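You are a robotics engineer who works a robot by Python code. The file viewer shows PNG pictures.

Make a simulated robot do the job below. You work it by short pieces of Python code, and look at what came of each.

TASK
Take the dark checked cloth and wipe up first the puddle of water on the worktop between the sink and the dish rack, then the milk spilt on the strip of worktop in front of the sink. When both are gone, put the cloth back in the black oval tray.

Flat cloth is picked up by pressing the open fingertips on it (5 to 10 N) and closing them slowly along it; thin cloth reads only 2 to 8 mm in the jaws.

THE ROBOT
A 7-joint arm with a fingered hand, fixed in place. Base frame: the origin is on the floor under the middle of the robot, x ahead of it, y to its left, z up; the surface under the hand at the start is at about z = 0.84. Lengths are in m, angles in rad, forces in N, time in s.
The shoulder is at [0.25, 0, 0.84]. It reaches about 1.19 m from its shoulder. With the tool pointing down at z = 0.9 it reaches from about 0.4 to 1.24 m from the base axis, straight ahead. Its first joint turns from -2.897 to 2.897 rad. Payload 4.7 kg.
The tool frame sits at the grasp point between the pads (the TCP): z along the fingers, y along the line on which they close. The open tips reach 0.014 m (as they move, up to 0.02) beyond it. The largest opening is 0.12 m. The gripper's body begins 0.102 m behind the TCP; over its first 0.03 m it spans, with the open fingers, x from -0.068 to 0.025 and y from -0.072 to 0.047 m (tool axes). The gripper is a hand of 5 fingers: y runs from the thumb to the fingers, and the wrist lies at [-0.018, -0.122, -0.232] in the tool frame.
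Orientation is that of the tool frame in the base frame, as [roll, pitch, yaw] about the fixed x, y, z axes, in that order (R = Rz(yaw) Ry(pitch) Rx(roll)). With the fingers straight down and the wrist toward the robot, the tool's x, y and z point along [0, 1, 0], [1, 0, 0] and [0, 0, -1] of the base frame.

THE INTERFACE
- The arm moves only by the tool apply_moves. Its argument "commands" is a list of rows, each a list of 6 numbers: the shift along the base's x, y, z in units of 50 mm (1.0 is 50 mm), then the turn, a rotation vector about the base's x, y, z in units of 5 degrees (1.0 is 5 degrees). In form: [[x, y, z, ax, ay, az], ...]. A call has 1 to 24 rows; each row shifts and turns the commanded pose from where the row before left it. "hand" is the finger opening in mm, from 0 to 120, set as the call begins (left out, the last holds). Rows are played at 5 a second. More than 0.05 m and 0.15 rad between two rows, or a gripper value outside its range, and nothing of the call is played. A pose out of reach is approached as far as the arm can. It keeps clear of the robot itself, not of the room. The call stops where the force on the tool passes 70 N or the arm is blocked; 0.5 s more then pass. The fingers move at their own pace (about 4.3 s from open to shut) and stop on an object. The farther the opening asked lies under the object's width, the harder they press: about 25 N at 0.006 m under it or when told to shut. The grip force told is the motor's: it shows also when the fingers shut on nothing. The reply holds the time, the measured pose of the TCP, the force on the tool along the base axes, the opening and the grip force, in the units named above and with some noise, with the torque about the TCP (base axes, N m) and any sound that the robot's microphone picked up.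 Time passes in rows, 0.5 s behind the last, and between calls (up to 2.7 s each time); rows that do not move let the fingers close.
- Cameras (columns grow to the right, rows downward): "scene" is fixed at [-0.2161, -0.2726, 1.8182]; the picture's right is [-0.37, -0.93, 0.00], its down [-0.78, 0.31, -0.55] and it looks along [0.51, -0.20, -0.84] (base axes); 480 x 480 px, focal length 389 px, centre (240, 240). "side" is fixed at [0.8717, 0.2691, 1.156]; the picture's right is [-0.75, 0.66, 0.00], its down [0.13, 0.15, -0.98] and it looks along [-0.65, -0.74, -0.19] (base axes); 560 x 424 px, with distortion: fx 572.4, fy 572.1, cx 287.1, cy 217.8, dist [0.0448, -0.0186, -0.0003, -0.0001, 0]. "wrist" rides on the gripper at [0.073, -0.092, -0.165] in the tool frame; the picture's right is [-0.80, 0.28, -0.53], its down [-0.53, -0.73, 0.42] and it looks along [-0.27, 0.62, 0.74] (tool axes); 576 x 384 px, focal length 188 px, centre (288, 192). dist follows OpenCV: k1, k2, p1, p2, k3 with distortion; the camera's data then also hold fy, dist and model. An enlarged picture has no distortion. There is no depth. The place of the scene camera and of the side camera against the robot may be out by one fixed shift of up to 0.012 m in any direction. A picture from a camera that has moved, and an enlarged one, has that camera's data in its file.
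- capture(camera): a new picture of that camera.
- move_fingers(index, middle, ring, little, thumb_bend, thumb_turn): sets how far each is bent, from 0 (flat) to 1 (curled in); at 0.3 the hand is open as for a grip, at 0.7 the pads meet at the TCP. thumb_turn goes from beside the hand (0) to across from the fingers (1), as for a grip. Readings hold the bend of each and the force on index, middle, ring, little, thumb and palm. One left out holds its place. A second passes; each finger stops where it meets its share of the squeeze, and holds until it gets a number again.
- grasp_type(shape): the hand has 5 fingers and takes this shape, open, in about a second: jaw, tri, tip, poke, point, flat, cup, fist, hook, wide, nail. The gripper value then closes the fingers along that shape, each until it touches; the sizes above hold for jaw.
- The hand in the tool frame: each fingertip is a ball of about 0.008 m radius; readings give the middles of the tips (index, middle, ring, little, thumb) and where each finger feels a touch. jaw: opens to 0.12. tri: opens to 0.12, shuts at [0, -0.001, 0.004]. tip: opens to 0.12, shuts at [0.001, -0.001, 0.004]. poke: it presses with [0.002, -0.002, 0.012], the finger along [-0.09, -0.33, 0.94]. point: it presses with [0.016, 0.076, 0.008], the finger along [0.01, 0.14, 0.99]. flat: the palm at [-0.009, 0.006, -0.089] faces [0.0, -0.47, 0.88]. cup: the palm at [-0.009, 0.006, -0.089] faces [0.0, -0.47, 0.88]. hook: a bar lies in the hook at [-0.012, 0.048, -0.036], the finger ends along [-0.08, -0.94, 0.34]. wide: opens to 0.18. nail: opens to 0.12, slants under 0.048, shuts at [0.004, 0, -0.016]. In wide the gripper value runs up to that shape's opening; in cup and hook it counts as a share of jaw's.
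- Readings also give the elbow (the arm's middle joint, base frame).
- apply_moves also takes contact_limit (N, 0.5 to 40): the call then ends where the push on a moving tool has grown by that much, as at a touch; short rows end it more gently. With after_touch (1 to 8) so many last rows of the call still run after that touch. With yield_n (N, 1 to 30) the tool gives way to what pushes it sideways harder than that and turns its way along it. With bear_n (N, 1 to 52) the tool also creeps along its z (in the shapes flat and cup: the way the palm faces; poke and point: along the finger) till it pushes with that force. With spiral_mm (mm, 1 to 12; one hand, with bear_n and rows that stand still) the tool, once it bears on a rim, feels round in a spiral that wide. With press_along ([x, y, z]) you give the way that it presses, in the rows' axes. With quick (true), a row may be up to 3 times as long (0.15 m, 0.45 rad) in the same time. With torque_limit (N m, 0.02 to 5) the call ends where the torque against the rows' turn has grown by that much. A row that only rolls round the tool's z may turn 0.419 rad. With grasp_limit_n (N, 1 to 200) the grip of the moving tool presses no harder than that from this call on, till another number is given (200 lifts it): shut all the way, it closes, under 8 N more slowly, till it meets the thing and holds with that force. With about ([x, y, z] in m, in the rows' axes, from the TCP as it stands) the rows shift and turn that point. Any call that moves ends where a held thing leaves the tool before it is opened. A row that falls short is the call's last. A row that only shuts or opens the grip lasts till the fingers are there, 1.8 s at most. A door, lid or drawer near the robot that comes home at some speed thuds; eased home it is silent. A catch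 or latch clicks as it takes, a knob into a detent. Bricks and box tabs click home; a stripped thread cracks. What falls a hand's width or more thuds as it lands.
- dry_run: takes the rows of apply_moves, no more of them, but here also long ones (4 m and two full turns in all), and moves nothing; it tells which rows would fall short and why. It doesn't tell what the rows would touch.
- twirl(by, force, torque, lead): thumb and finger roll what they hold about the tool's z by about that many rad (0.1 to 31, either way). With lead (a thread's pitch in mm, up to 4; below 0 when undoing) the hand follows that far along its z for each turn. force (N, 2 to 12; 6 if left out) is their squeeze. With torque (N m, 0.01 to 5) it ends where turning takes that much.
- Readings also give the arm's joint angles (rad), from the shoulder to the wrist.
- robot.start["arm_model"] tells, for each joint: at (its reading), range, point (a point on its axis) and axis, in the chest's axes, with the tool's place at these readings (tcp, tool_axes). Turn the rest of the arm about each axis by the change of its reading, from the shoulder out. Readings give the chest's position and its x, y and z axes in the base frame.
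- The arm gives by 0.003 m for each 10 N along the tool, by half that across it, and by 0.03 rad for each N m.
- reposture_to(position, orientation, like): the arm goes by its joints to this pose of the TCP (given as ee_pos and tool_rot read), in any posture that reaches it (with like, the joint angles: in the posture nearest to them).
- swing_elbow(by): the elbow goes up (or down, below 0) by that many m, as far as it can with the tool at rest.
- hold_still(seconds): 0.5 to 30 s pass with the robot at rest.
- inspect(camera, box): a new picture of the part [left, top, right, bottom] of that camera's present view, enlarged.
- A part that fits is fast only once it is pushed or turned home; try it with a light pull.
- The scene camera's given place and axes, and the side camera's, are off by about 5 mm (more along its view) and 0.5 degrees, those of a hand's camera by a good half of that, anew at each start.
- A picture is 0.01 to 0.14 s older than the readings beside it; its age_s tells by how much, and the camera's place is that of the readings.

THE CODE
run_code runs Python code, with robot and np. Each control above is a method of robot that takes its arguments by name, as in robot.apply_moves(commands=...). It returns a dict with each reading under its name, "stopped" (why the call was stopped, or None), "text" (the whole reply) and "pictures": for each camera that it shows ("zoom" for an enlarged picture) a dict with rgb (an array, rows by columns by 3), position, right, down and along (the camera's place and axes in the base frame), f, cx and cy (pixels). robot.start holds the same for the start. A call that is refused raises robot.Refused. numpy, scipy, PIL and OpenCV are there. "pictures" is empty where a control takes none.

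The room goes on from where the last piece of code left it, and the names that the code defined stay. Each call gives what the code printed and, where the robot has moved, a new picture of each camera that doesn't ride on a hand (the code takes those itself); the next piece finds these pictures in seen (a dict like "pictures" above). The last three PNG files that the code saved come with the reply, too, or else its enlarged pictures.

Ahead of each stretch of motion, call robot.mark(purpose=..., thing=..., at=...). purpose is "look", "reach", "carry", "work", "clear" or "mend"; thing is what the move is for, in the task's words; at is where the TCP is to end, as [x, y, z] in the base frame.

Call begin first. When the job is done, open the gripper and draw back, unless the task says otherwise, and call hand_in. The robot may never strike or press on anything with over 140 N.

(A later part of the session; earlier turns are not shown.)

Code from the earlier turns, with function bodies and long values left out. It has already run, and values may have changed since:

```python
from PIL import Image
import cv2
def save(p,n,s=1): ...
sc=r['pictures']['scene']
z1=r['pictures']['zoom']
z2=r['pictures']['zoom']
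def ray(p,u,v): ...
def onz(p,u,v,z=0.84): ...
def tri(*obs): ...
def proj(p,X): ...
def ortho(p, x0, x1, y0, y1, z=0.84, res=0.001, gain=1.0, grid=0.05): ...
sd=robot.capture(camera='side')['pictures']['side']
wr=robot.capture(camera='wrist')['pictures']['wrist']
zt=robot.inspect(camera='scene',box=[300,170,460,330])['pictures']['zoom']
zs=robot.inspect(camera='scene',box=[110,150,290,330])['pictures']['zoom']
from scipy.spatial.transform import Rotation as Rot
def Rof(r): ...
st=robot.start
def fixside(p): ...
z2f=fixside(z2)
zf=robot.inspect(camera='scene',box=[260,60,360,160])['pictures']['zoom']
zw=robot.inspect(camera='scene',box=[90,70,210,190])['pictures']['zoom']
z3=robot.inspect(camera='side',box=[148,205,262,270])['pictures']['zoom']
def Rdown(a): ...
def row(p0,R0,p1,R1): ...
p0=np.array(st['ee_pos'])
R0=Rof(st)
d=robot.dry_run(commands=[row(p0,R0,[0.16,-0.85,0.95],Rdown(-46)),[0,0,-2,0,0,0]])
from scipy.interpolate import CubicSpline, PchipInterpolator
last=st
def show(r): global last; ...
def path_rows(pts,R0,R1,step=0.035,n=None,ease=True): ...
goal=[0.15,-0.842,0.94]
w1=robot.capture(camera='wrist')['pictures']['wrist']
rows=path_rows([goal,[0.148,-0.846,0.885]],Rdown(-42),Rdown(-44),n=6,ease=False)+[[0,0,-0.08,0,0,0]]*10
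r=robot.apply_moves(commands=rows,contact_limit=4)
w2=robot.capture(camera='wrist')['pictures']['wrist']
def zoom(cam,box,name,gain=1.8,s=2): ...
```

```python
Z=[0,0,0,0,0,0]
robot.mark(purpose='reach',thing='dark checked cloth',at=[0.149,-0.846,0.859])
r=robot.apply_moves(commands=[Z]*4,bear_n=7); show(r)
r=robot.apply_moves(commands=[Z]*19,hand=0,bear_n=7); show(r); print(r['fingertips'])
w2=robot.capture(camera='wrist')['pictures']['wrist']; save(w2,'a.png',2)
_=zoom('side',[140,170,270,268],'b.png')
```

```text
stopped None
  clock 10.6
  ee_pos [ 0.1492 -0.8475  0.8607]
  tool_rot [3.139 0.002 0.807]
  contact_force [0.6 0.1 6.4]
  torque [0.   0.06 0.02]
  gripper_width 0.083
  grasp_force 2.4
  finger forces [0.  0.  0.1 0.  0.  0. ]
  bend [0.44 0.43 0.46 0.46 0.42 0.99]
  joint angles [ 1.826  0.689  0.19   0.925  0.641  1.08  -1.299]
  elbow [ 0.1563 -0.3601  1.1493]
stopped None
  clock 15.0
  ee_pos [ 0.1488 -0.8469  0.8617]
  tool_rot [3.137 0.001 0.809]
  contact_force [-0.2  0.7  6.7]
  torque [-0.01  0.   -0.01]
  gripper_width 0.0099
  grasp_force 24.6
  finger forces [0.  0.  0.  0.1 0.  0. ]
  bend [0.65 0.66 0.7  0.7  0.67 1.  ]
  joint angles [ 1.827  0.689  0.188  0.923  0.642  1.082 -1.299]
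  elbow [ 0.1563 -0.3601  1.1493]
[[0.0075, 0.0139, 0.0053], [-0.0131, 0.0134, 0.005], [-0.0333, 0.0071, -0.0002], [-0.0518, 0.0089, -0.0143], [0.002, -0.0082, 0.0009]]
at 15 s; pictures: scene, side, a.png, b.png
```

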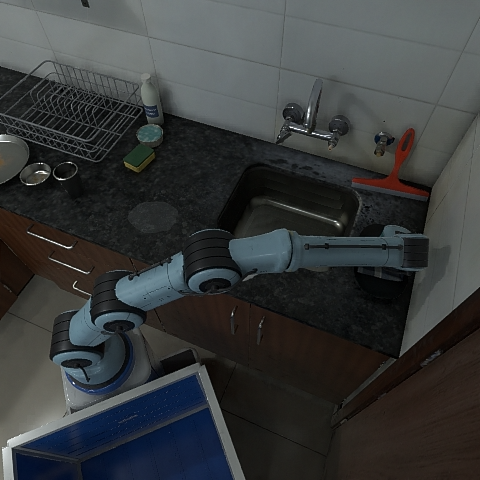

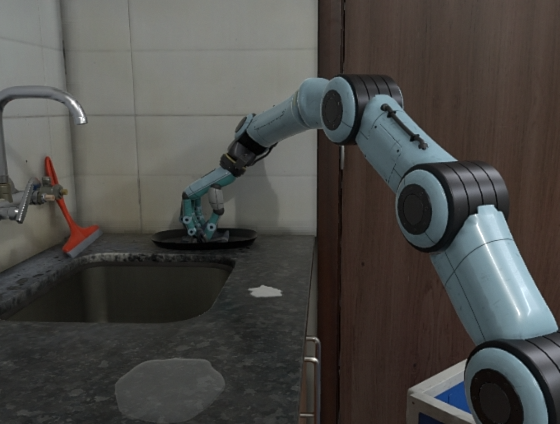

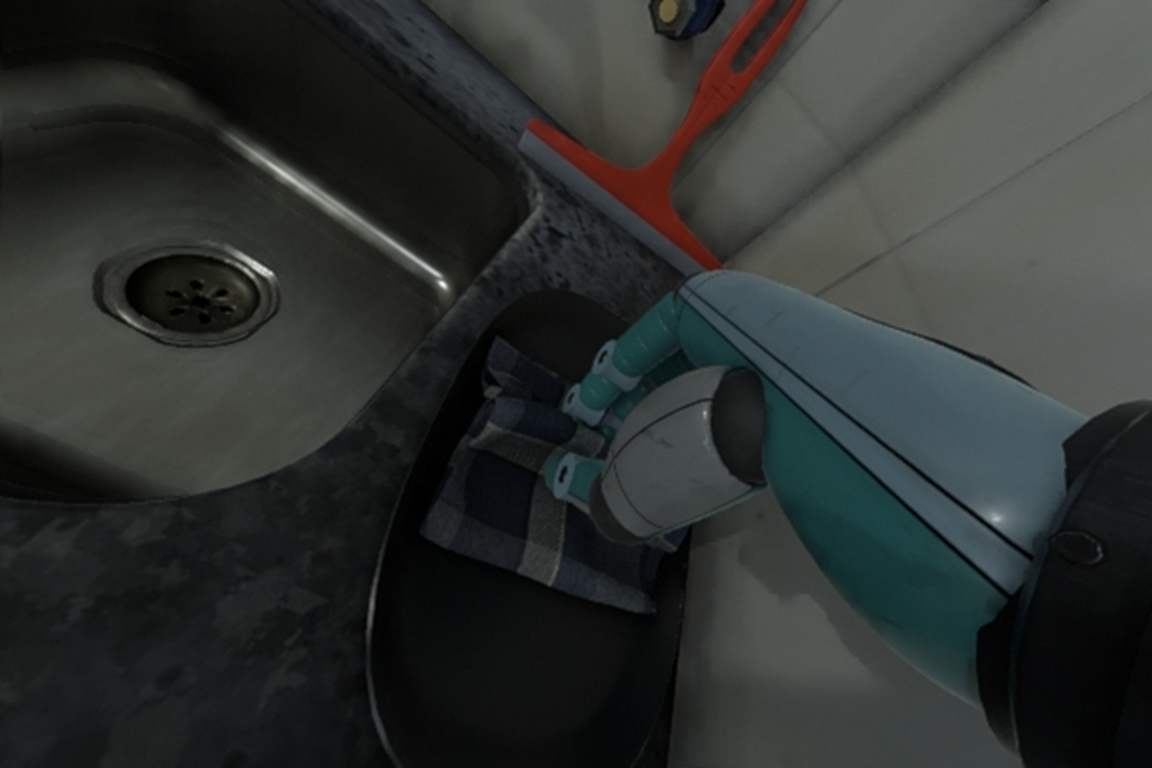

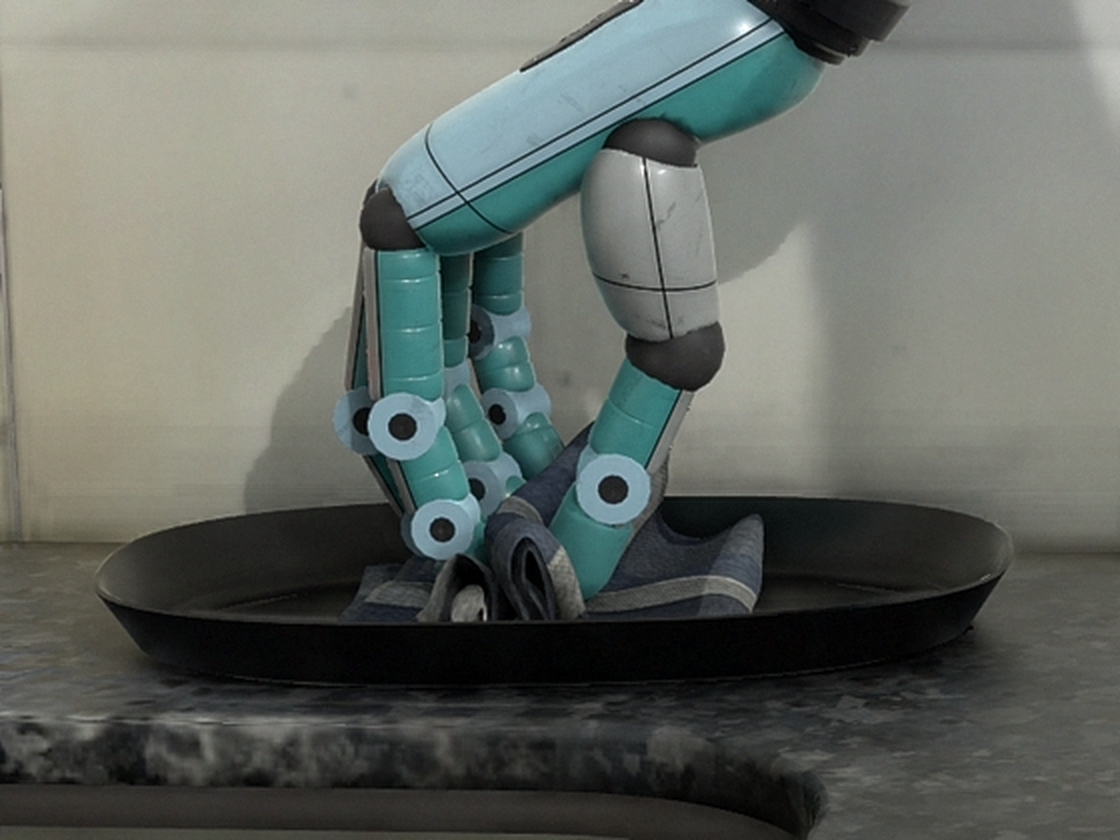

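```python
pc=np.array(last['ee_pos'])
g=[0.158,-0.835,0.965]
robot.mark(purpose='carry',thing='dark checked cloth',at=g)
rows=path_rows([pc,pc+[0,0,0.05],g],Rdown(-44),Rdown(-44),n=9)
r=robot.apply_moves(commands=rows); show(r)
w2=robot.capture(camera='wrist')['pictures']['wrist']; save(w2,'a.png',2)
_=zoom('side',[130,150,280,262],'b.png')
```

```text
stopped None
  clock 17.4
  ee_pos [ 0.1578 -0.8373  0.9609]
  tool_rot [ 3.141 -0.002  0.806]
  contact_force [ 0.8  0.3 -0.7]
  torque [-0.03 -0.02  0.  ]
  gripper_width 0.0038
  grasp_force 24.8
  finger forces [0.1 0.  0.  0.  0.  0.1]
  bend [0.65 0.66 0.71 0.71 0.68 1.  ]
  joint angles [ 1.819  0.674  0.106  0.845  0.593  1.223 -1.178]
  elbow [ 0.1631 -0.342   1.1771]
at 18 s; pictures: scene, side, a.png, b.png
```

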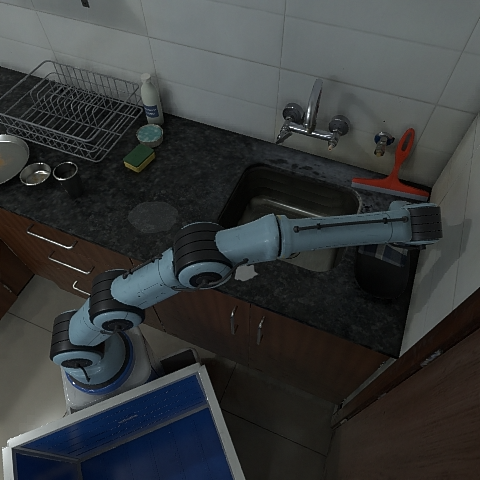

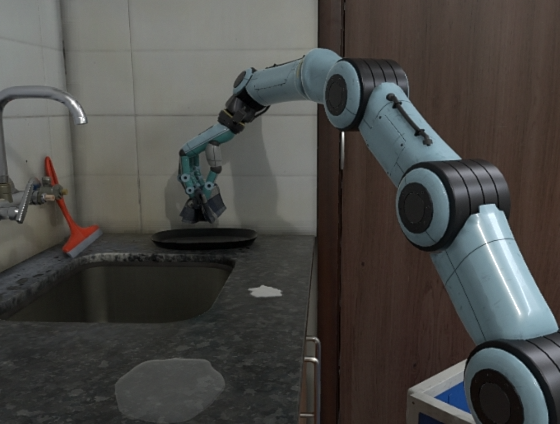

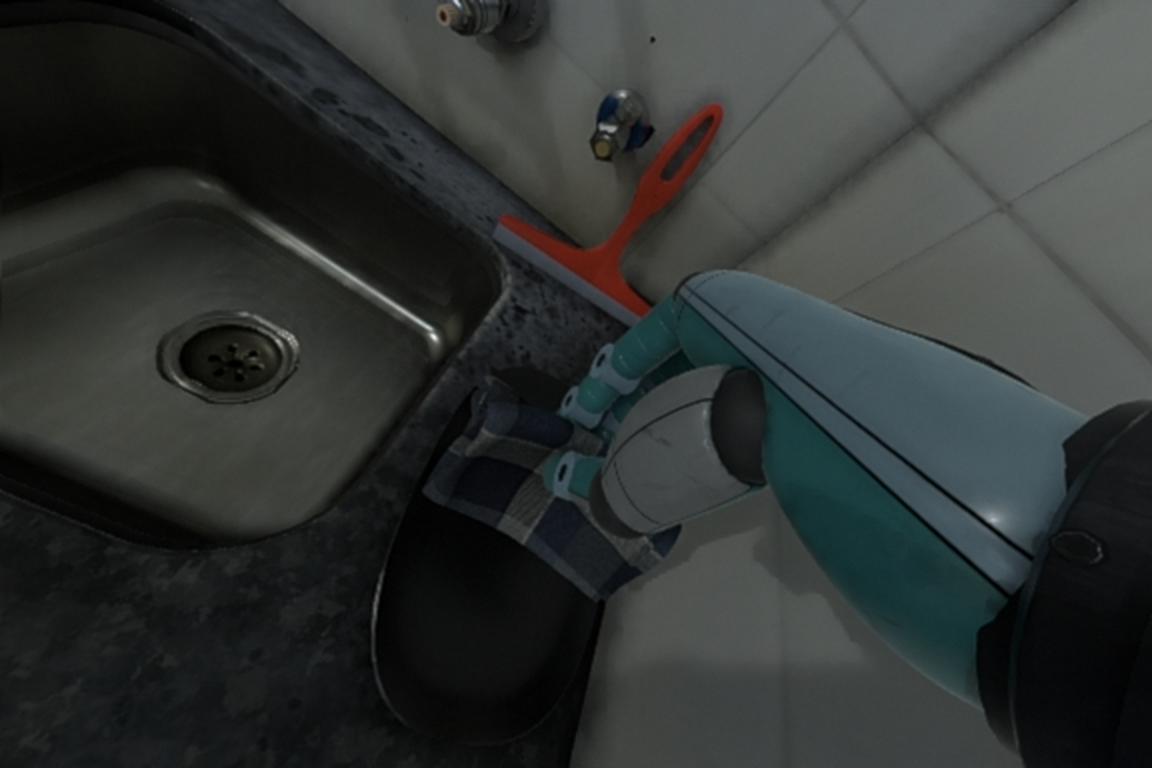

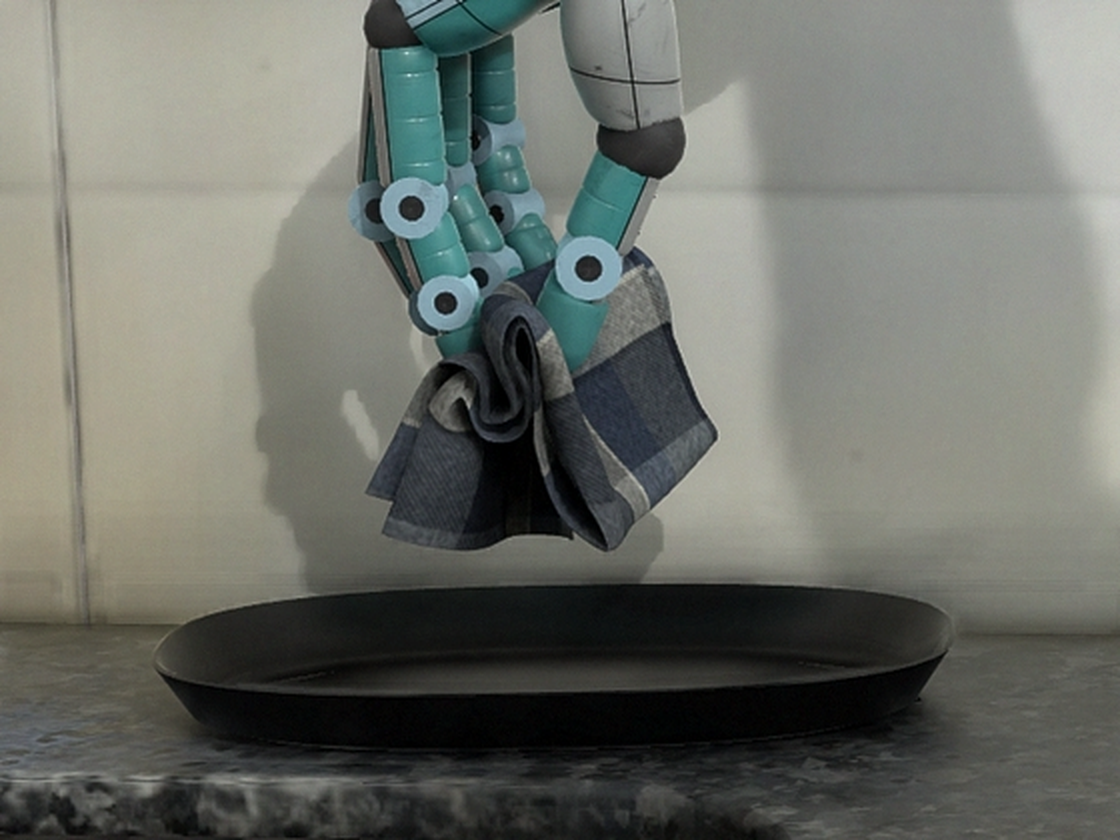

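```python
E=np.array([1,1,0])/2**.5; N=np.array([1,-1,0])/2**.5
def W(e,n,z): return e*E+n*N+np.array([0,0,z])
def en(p): p=np.array(p); return np.array([p@E,p@N,p[2]])
def ortho2(p,e0,e1,n0,n1,z=0.838,res=0.0006,gain=1.8,grid=0.05):
    es=np.arange(e1,e0,-res); ns=np.arange(n1,n0,-res)
    nn,ee=np.meshgrid(ns,es,indexing='ij')
    X=ee[...,None]*E+nn[...,None]*N+np.array([0,0,z])
    uv=proj(p,X).astype(np.float32)-0.5
    im=cv2.remap(np.asarray(p['rgb']).astype(np.uint8),uv[...,0],uv[...,1],cv2.INTER_CUBIC)
    im=np.clip(im*gain,0,255).astype(np.uint8).copy()
    if grid:
        for n in np.arange(np.ceil(n0/grid)*grid,n1,grid):
            r_=int(round((n1-n)/res)); cv2.putText(im,'%.2f'%n,(2,r_+4),0,0.4,(255,255,0),1)
            for e in np.arange(np.ceil(e0/grid)*grid,e1,grid):
                c=int(round((e1-e)/res)); cv2.circle(im,(c,r_),1,(255,255,0),-1); cv2.putText(im,'%.2f'%e,(c-14,12),0,0.4,(0,255,255),1)
    return im
WB=[112,178,196,262]; MB=[205,232,285,312]
water0=robot.inspect(camera='scene',box=WB)['pictures']['zoom']
Image.fromarray(ortho2(zs,-0.3,0.35,0.4,0.8)).save('a.png')
Image.fromarray(np.hstack([ortho2(water0,0.03,0.35,0.43,0.75),ortho2(wr,0.03,0.35,0.43,0.75)])).save('b.png')
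pc=np.array(last['ee_pos']); Rc=Rdown(-44)
for h in [-44,-30]:
    R=Rdown(h); P=[W(0.11,0.64,0.95),W(0.11,0.64,0.855),W(0.27,0.64,0.855),W(0.27,0.55,0.855),W(0.1,0.55,0.855),W(-0.22,0.53,0.855)]
    rows=[row(pc,Rc,P[0],R)]+[row(P[i],R,P[i+1],R) for i in range(len(P)-1)]
    print(h,robot.dry_run(commands=rows)['text'])
```

```text
-44 every row is in reach
fingertips at the last pose, as now bent (base frame): [[0.234, -0.531, 0.849], [0.219, -0.547, 0.849], [0.199, -0.554, 0.854], [0.189, -0.568, 0.869], [0.215, -0.521, 0.853]]
-30 every row is in reach
fingertips at the last pose, as now bent (base frame): [[0.234, -0.527, 0.849], [0.223, -0.546, 0.849], [0.206, -0.558, 0.854], [0.199, -0.574, 0.869], [0.213, -0.522, 0.853]]
at 18 s; pictures: scene, side, a.png, b.png
```

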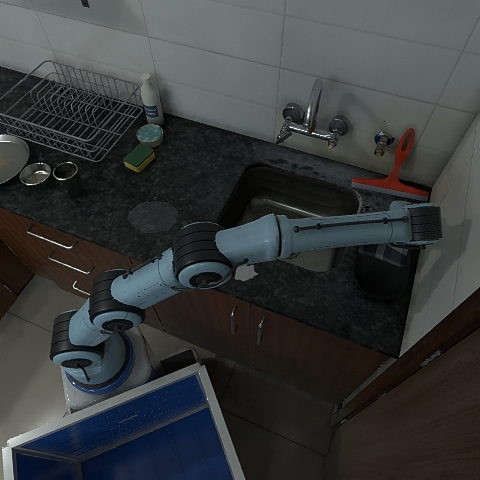

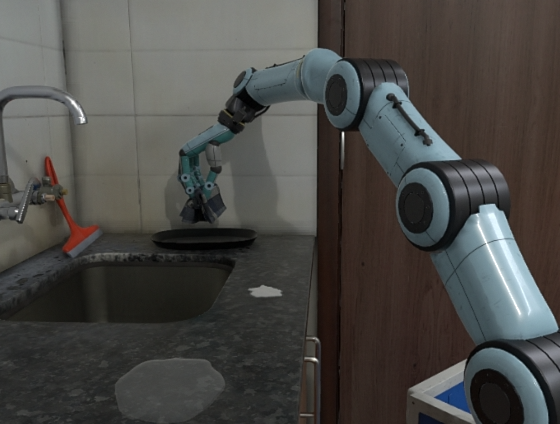

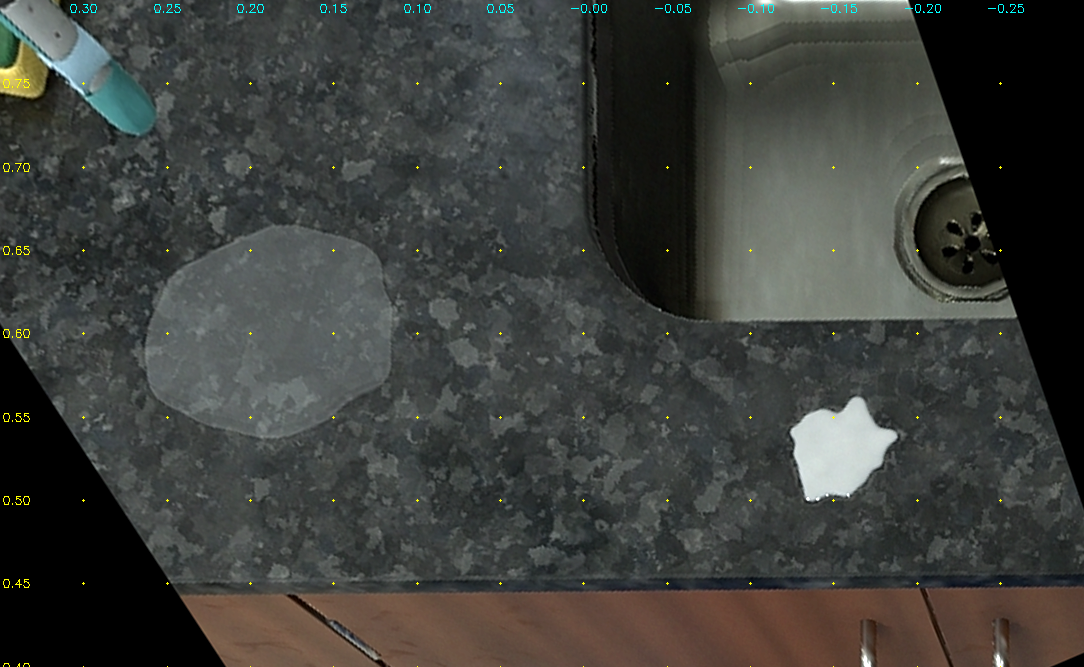

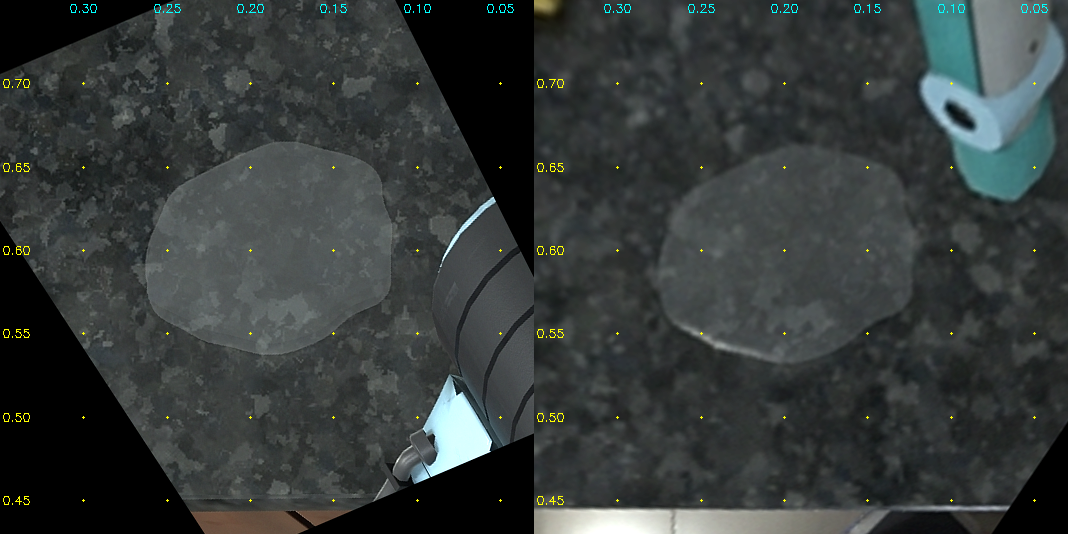

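```python
g=W(0.11,0.635,0.895)
robot.mark(purpose='carry',thing='dark checked cloth',at=[float(x) for x in W(0.11,0.635,0.857)])
rows=path_rows([pc,W(-0.3,0.68,0.985),W(0.03,0.64,0.96),W(0.10,0.635,0.925),g],Rc,Rc,n=22)
print(np.abs(rows).max(0))
r=robot.apply_moves(commands=rows); show(r)
if r['stopped'] is None and r['gripper_width']>0.002:
    r=robot.apply_moves(commands=[[0,0,-0.1,0,0,0]]*5+[[0,0,-0.06,0,0,0]]*9,contact_limit=4); show(r)
w2=robot.capture(camera='wrist')['pictures']['wrist']; save(w2,'a.png',2)
_=zoom('side',[20,230,280,424],'b.png',gain=1.5)
```

```text
[0.3956 0.4989 0.3906 0.     0.     0.    ]
stopped None
  clock 22.8
  ee_pos [ 0.5278 -0.3683  0.8954]
  tool_rot [ 3.141 -0.002  0.807]
  contact_force [ 0.8  0.3 -0.6]
  torque [-0.02 -0.04  0.03]
  gripper_width 0.0035
  grasp_force 25.1
  finger forces [0.  0.  0.  0.1 0.  0.1]
  bend [0.65 0.66 0.71 0.71 0.68 1.  ]
  joint angles [ 1.037 -0.412  0.426  2.08   0.387  0.447 -0.571]
  elbow [0.2242 0.0471 1.307 ]
stopped stopped in row 10: the force on the tool changed by as much as was asked; the commanded pose now lies on the row's line, as far along as the tool got
  clock 25.7
  ee_pos [ 0.5264 -0.3677  0.8637]
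  tool_rot [ 3.139 -0.002  0.806]
  contact_force [ 0.6 -1.1  2.1]
  torque [-0.06  0.   -0.03]
  gripper_width 0.0035
  grasp_force 25.3
  finger forces [0.  0.  0.1 0.1 0.  0. ]
  bend [0.65 0.66 0.71 0.71 0.68 1.  ]
  joint angles [ 1.035 -0.408  0.483  2.096  0.459  0.377 -0.648]
  elbow [0.2317 0.0302 1.3052]
at 26 s; pictures: scene, side, a.png, b.png
```

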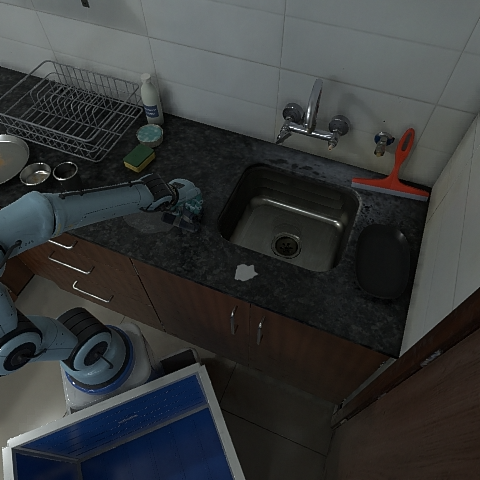

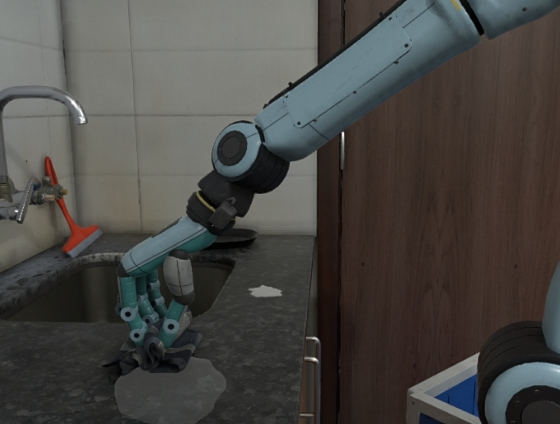

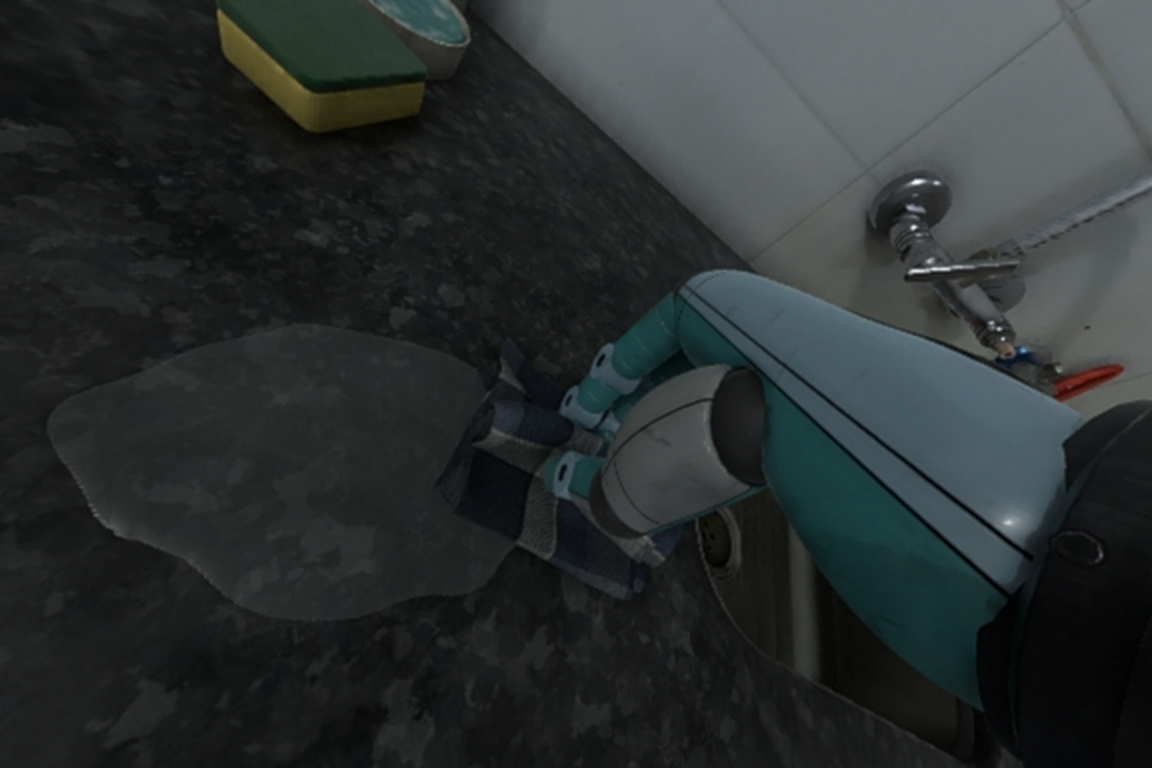

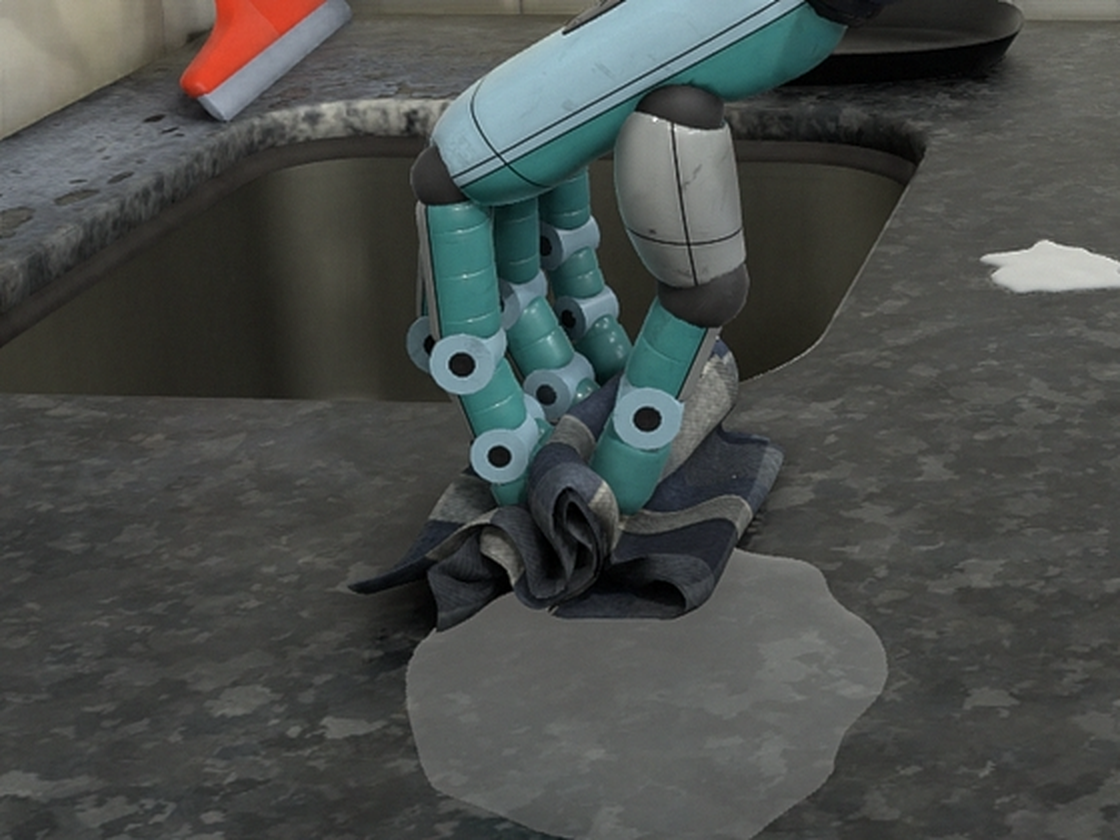

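```python
pc=np.array(last['ee_pos']); z=pc[2]; print(en(pc))
pts=[pc,W(0.19,0.636,z),W(0.255,0.628,z),W(0.28,0.598,z),W(0.268,0.568,z)]
robot.mark(purpose='work',thing='puddle of water',at=[float(x) for x in pts[-1]])
r=robot.apply_moves(commands=path_rows(pts,Rc,Rc,n=24),bear_n=5); show(r); print(en(r['ee_pos']))
w2=robot.capture(camera='wrist')['pictures']['wrist']; save(w2,'a.png',2)
_=zoom('side',[50,230,310,424],'b.png',gain=1.5)
_=zoom('scene',[112,168,212,268],'c.png',gain=1.8)
```

```text
[0.1122 0.6322 0.8637]
stopped None
  clock 31.0
  ee_pos [ 0.5926 -0.2123  0.8599]
  tool_rot [ 3.136 -0.004  0.808]
  contact_force [ 2.9 -0.4  4.5]
  torque [-0.03 -0.05  0.01]
  gripper_width 0.0035
  grasp_force 25.1
  finger forces [0.1 0.1 0.  0.  0.1 0. ]
  bend [0.65 0.66 0.71 0.71 0.68 1.  ]
  joint angles [ 0.529 -0.541  0.452  2.248 -0.394  0.368  0.56 ]
  elbow [0.1613 0.0523 1.2954]
[0.2689 0.5692 0.8599]
at 31 s; pictures: scene, side, a.png, b.png, c.png
```

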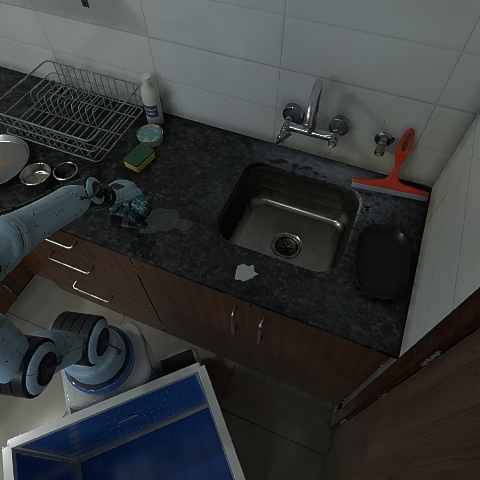

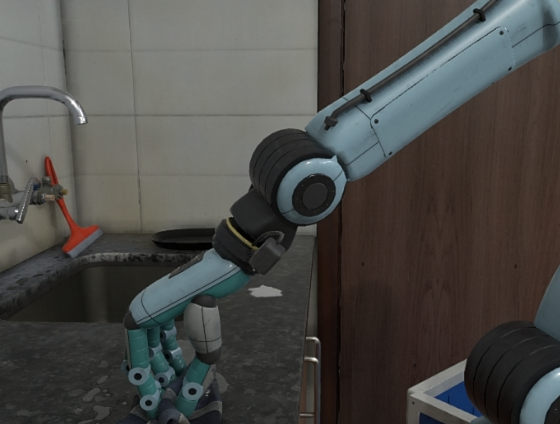

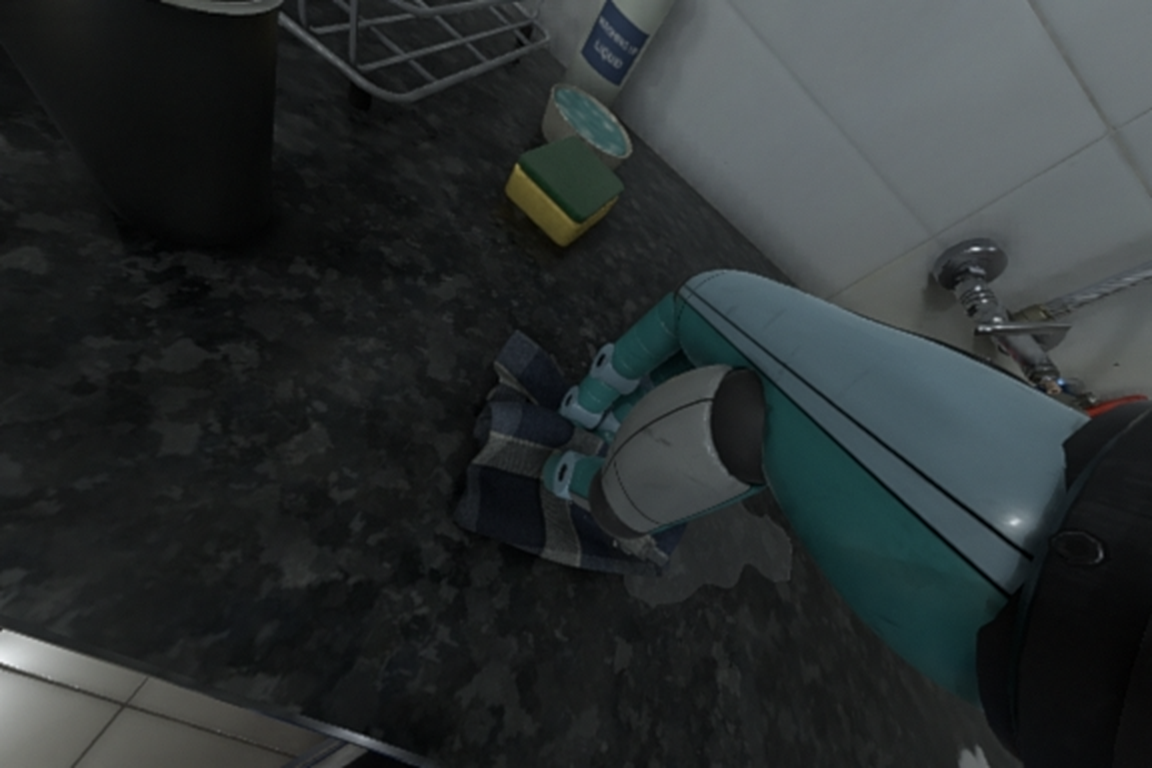

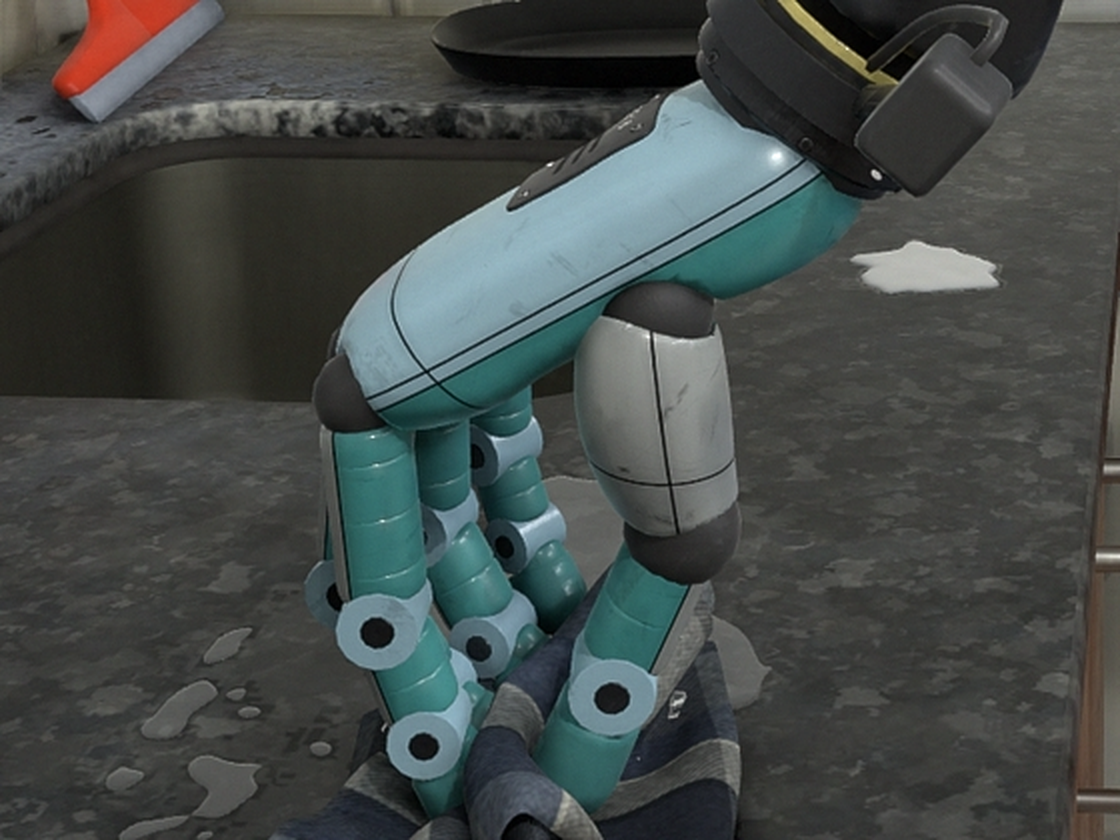

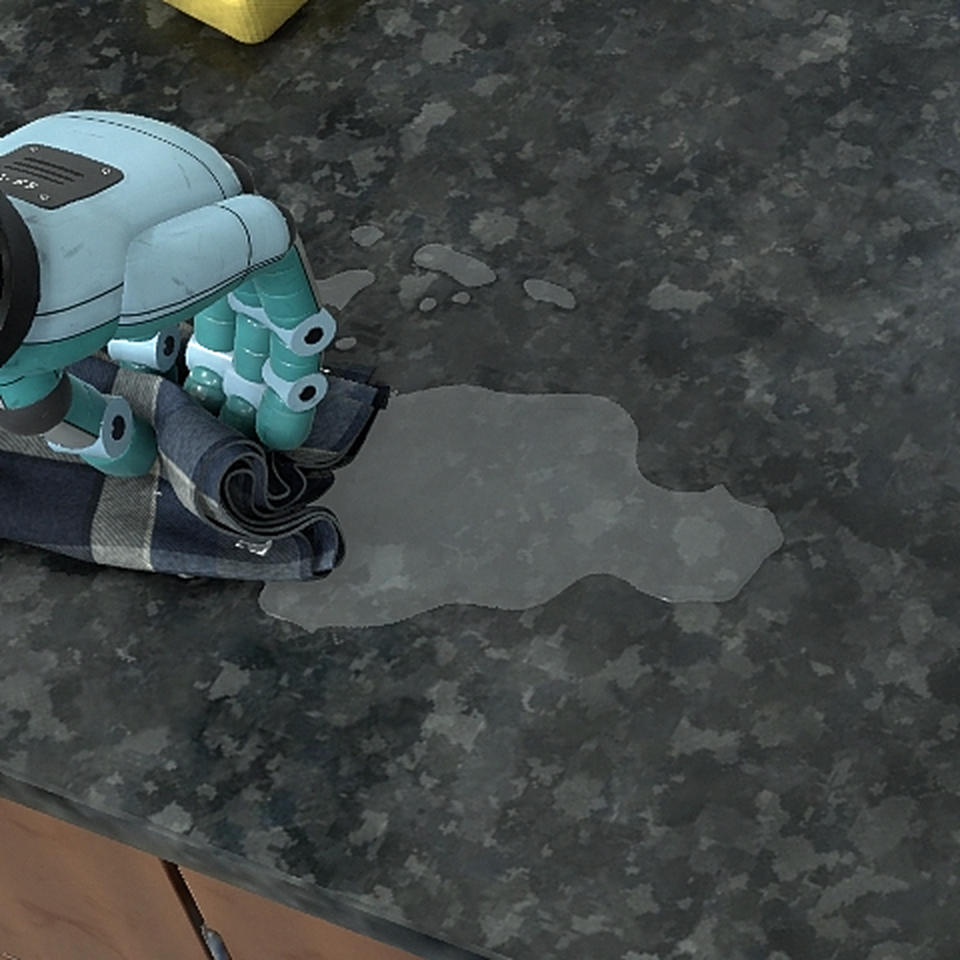

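```python
def wmap(name='a.png',box=[100,165,225,290],e0=-0.05,e1=0.38,n0=0.43,n1=0.76):
    z=robot.inspect(camera='scene',box=box)['pictures']['zoom']
    Image.fromarray(ortho2(z,e0,e1,n0,n1,res=0.0004)).save(name); return z
def smap(name='b.png',box=[40,290,320,424],e0=-0.05,e1=0.38,n0=0.43,n1=0.76):
    z=robot.inspect(camera='side',box=box)['pictures']['zoom']
    Image.fromarray(ortho2(fixside(z),e0,e1,n0,n1,z=0.835,res=0.0004,gain=1.6)).save(name); return z
_=wmap(); _=smap()
```

```text
at 31 s; pictures: a.png, b.png
```

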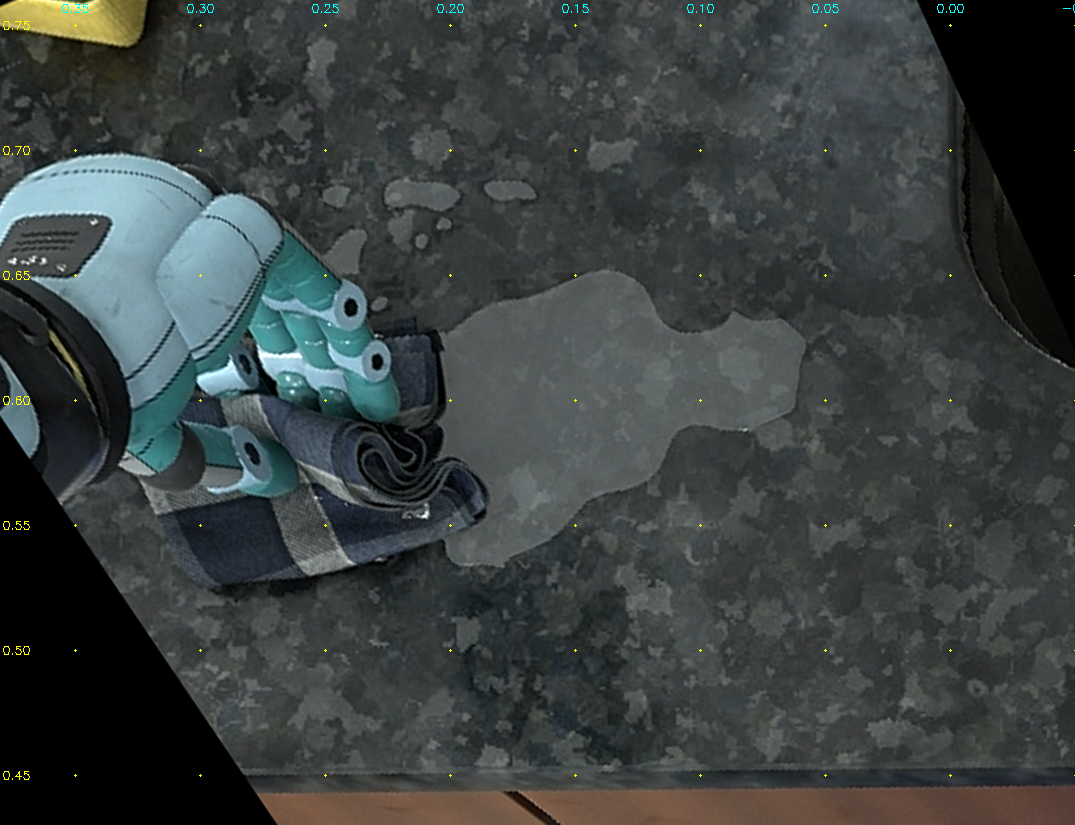

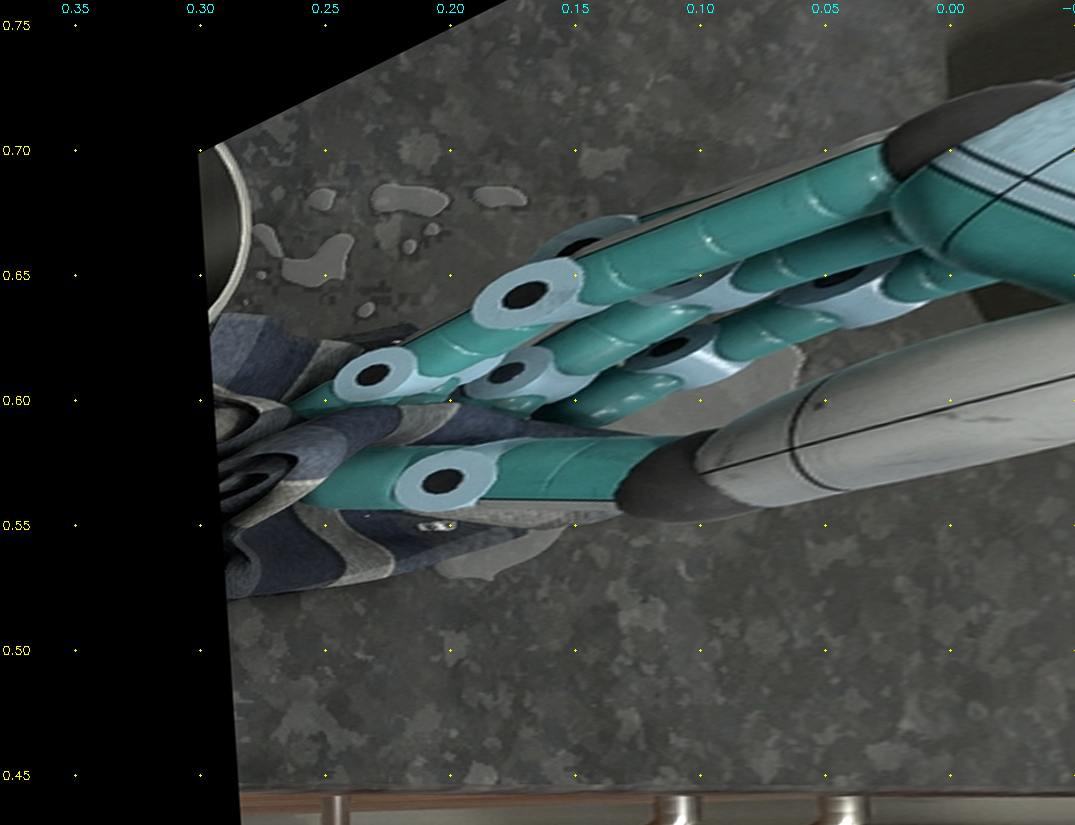

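```python
def wipe(pl,thing,n=24,f=4,ease=True):
    pc=np.array(last['ee_pos']); z=pc[2]
    pts=[pc]+[W(e,n_,z) for e,n_ in pl]
    robot.mark(purpose='work',thing=thing,at=[float(x) for x in pts[-1]])
    rows=path_rows(pts,Rc,Rc,n=n,ease=ease)
    for i in range(0,n,24):
        r=robot.apply_moves(commands=rows[i:i+24],bear_n=f); show(r); print(en(r['ee_pos']))
        if r['stopped']: break
    return r
r=wipe([(0.21,0.562),(0.14,0.575),(0.09,0.61)],'puddle of water',n=24,f=4)
_=wmap(); _=smap()
w2=robot.capture(camera='wrist')['pictures']['wrist']; save(w2,'c.png',2)
```

```text
stopped None
  clock 36.3
  ee_pos [ 0.4943 -0.3669  0.8596]
  tool_rot [-3.141 -0.004  0.809]
  contact_force [0.1 2.4 4.7]
  torque [ 0.03  0.01 -0.01]
  gripper_width 0.0035
  grasp_force 24.7
  finger forces [0.1 0.1 0.  0.  0.1 0. ]
  bend [0.65 0.67 0.71 0.71 0.68 1.  ]
  joint angles [ 1.121 -0.464  0.52   2.112  0.555  0.417 -0.803]
  elbow [0.2278 0.0471 1.2981]
[0.0901 0.609  0.8596]
at 36 s; pictures: scene, side, a.png, b.png, c.png
```

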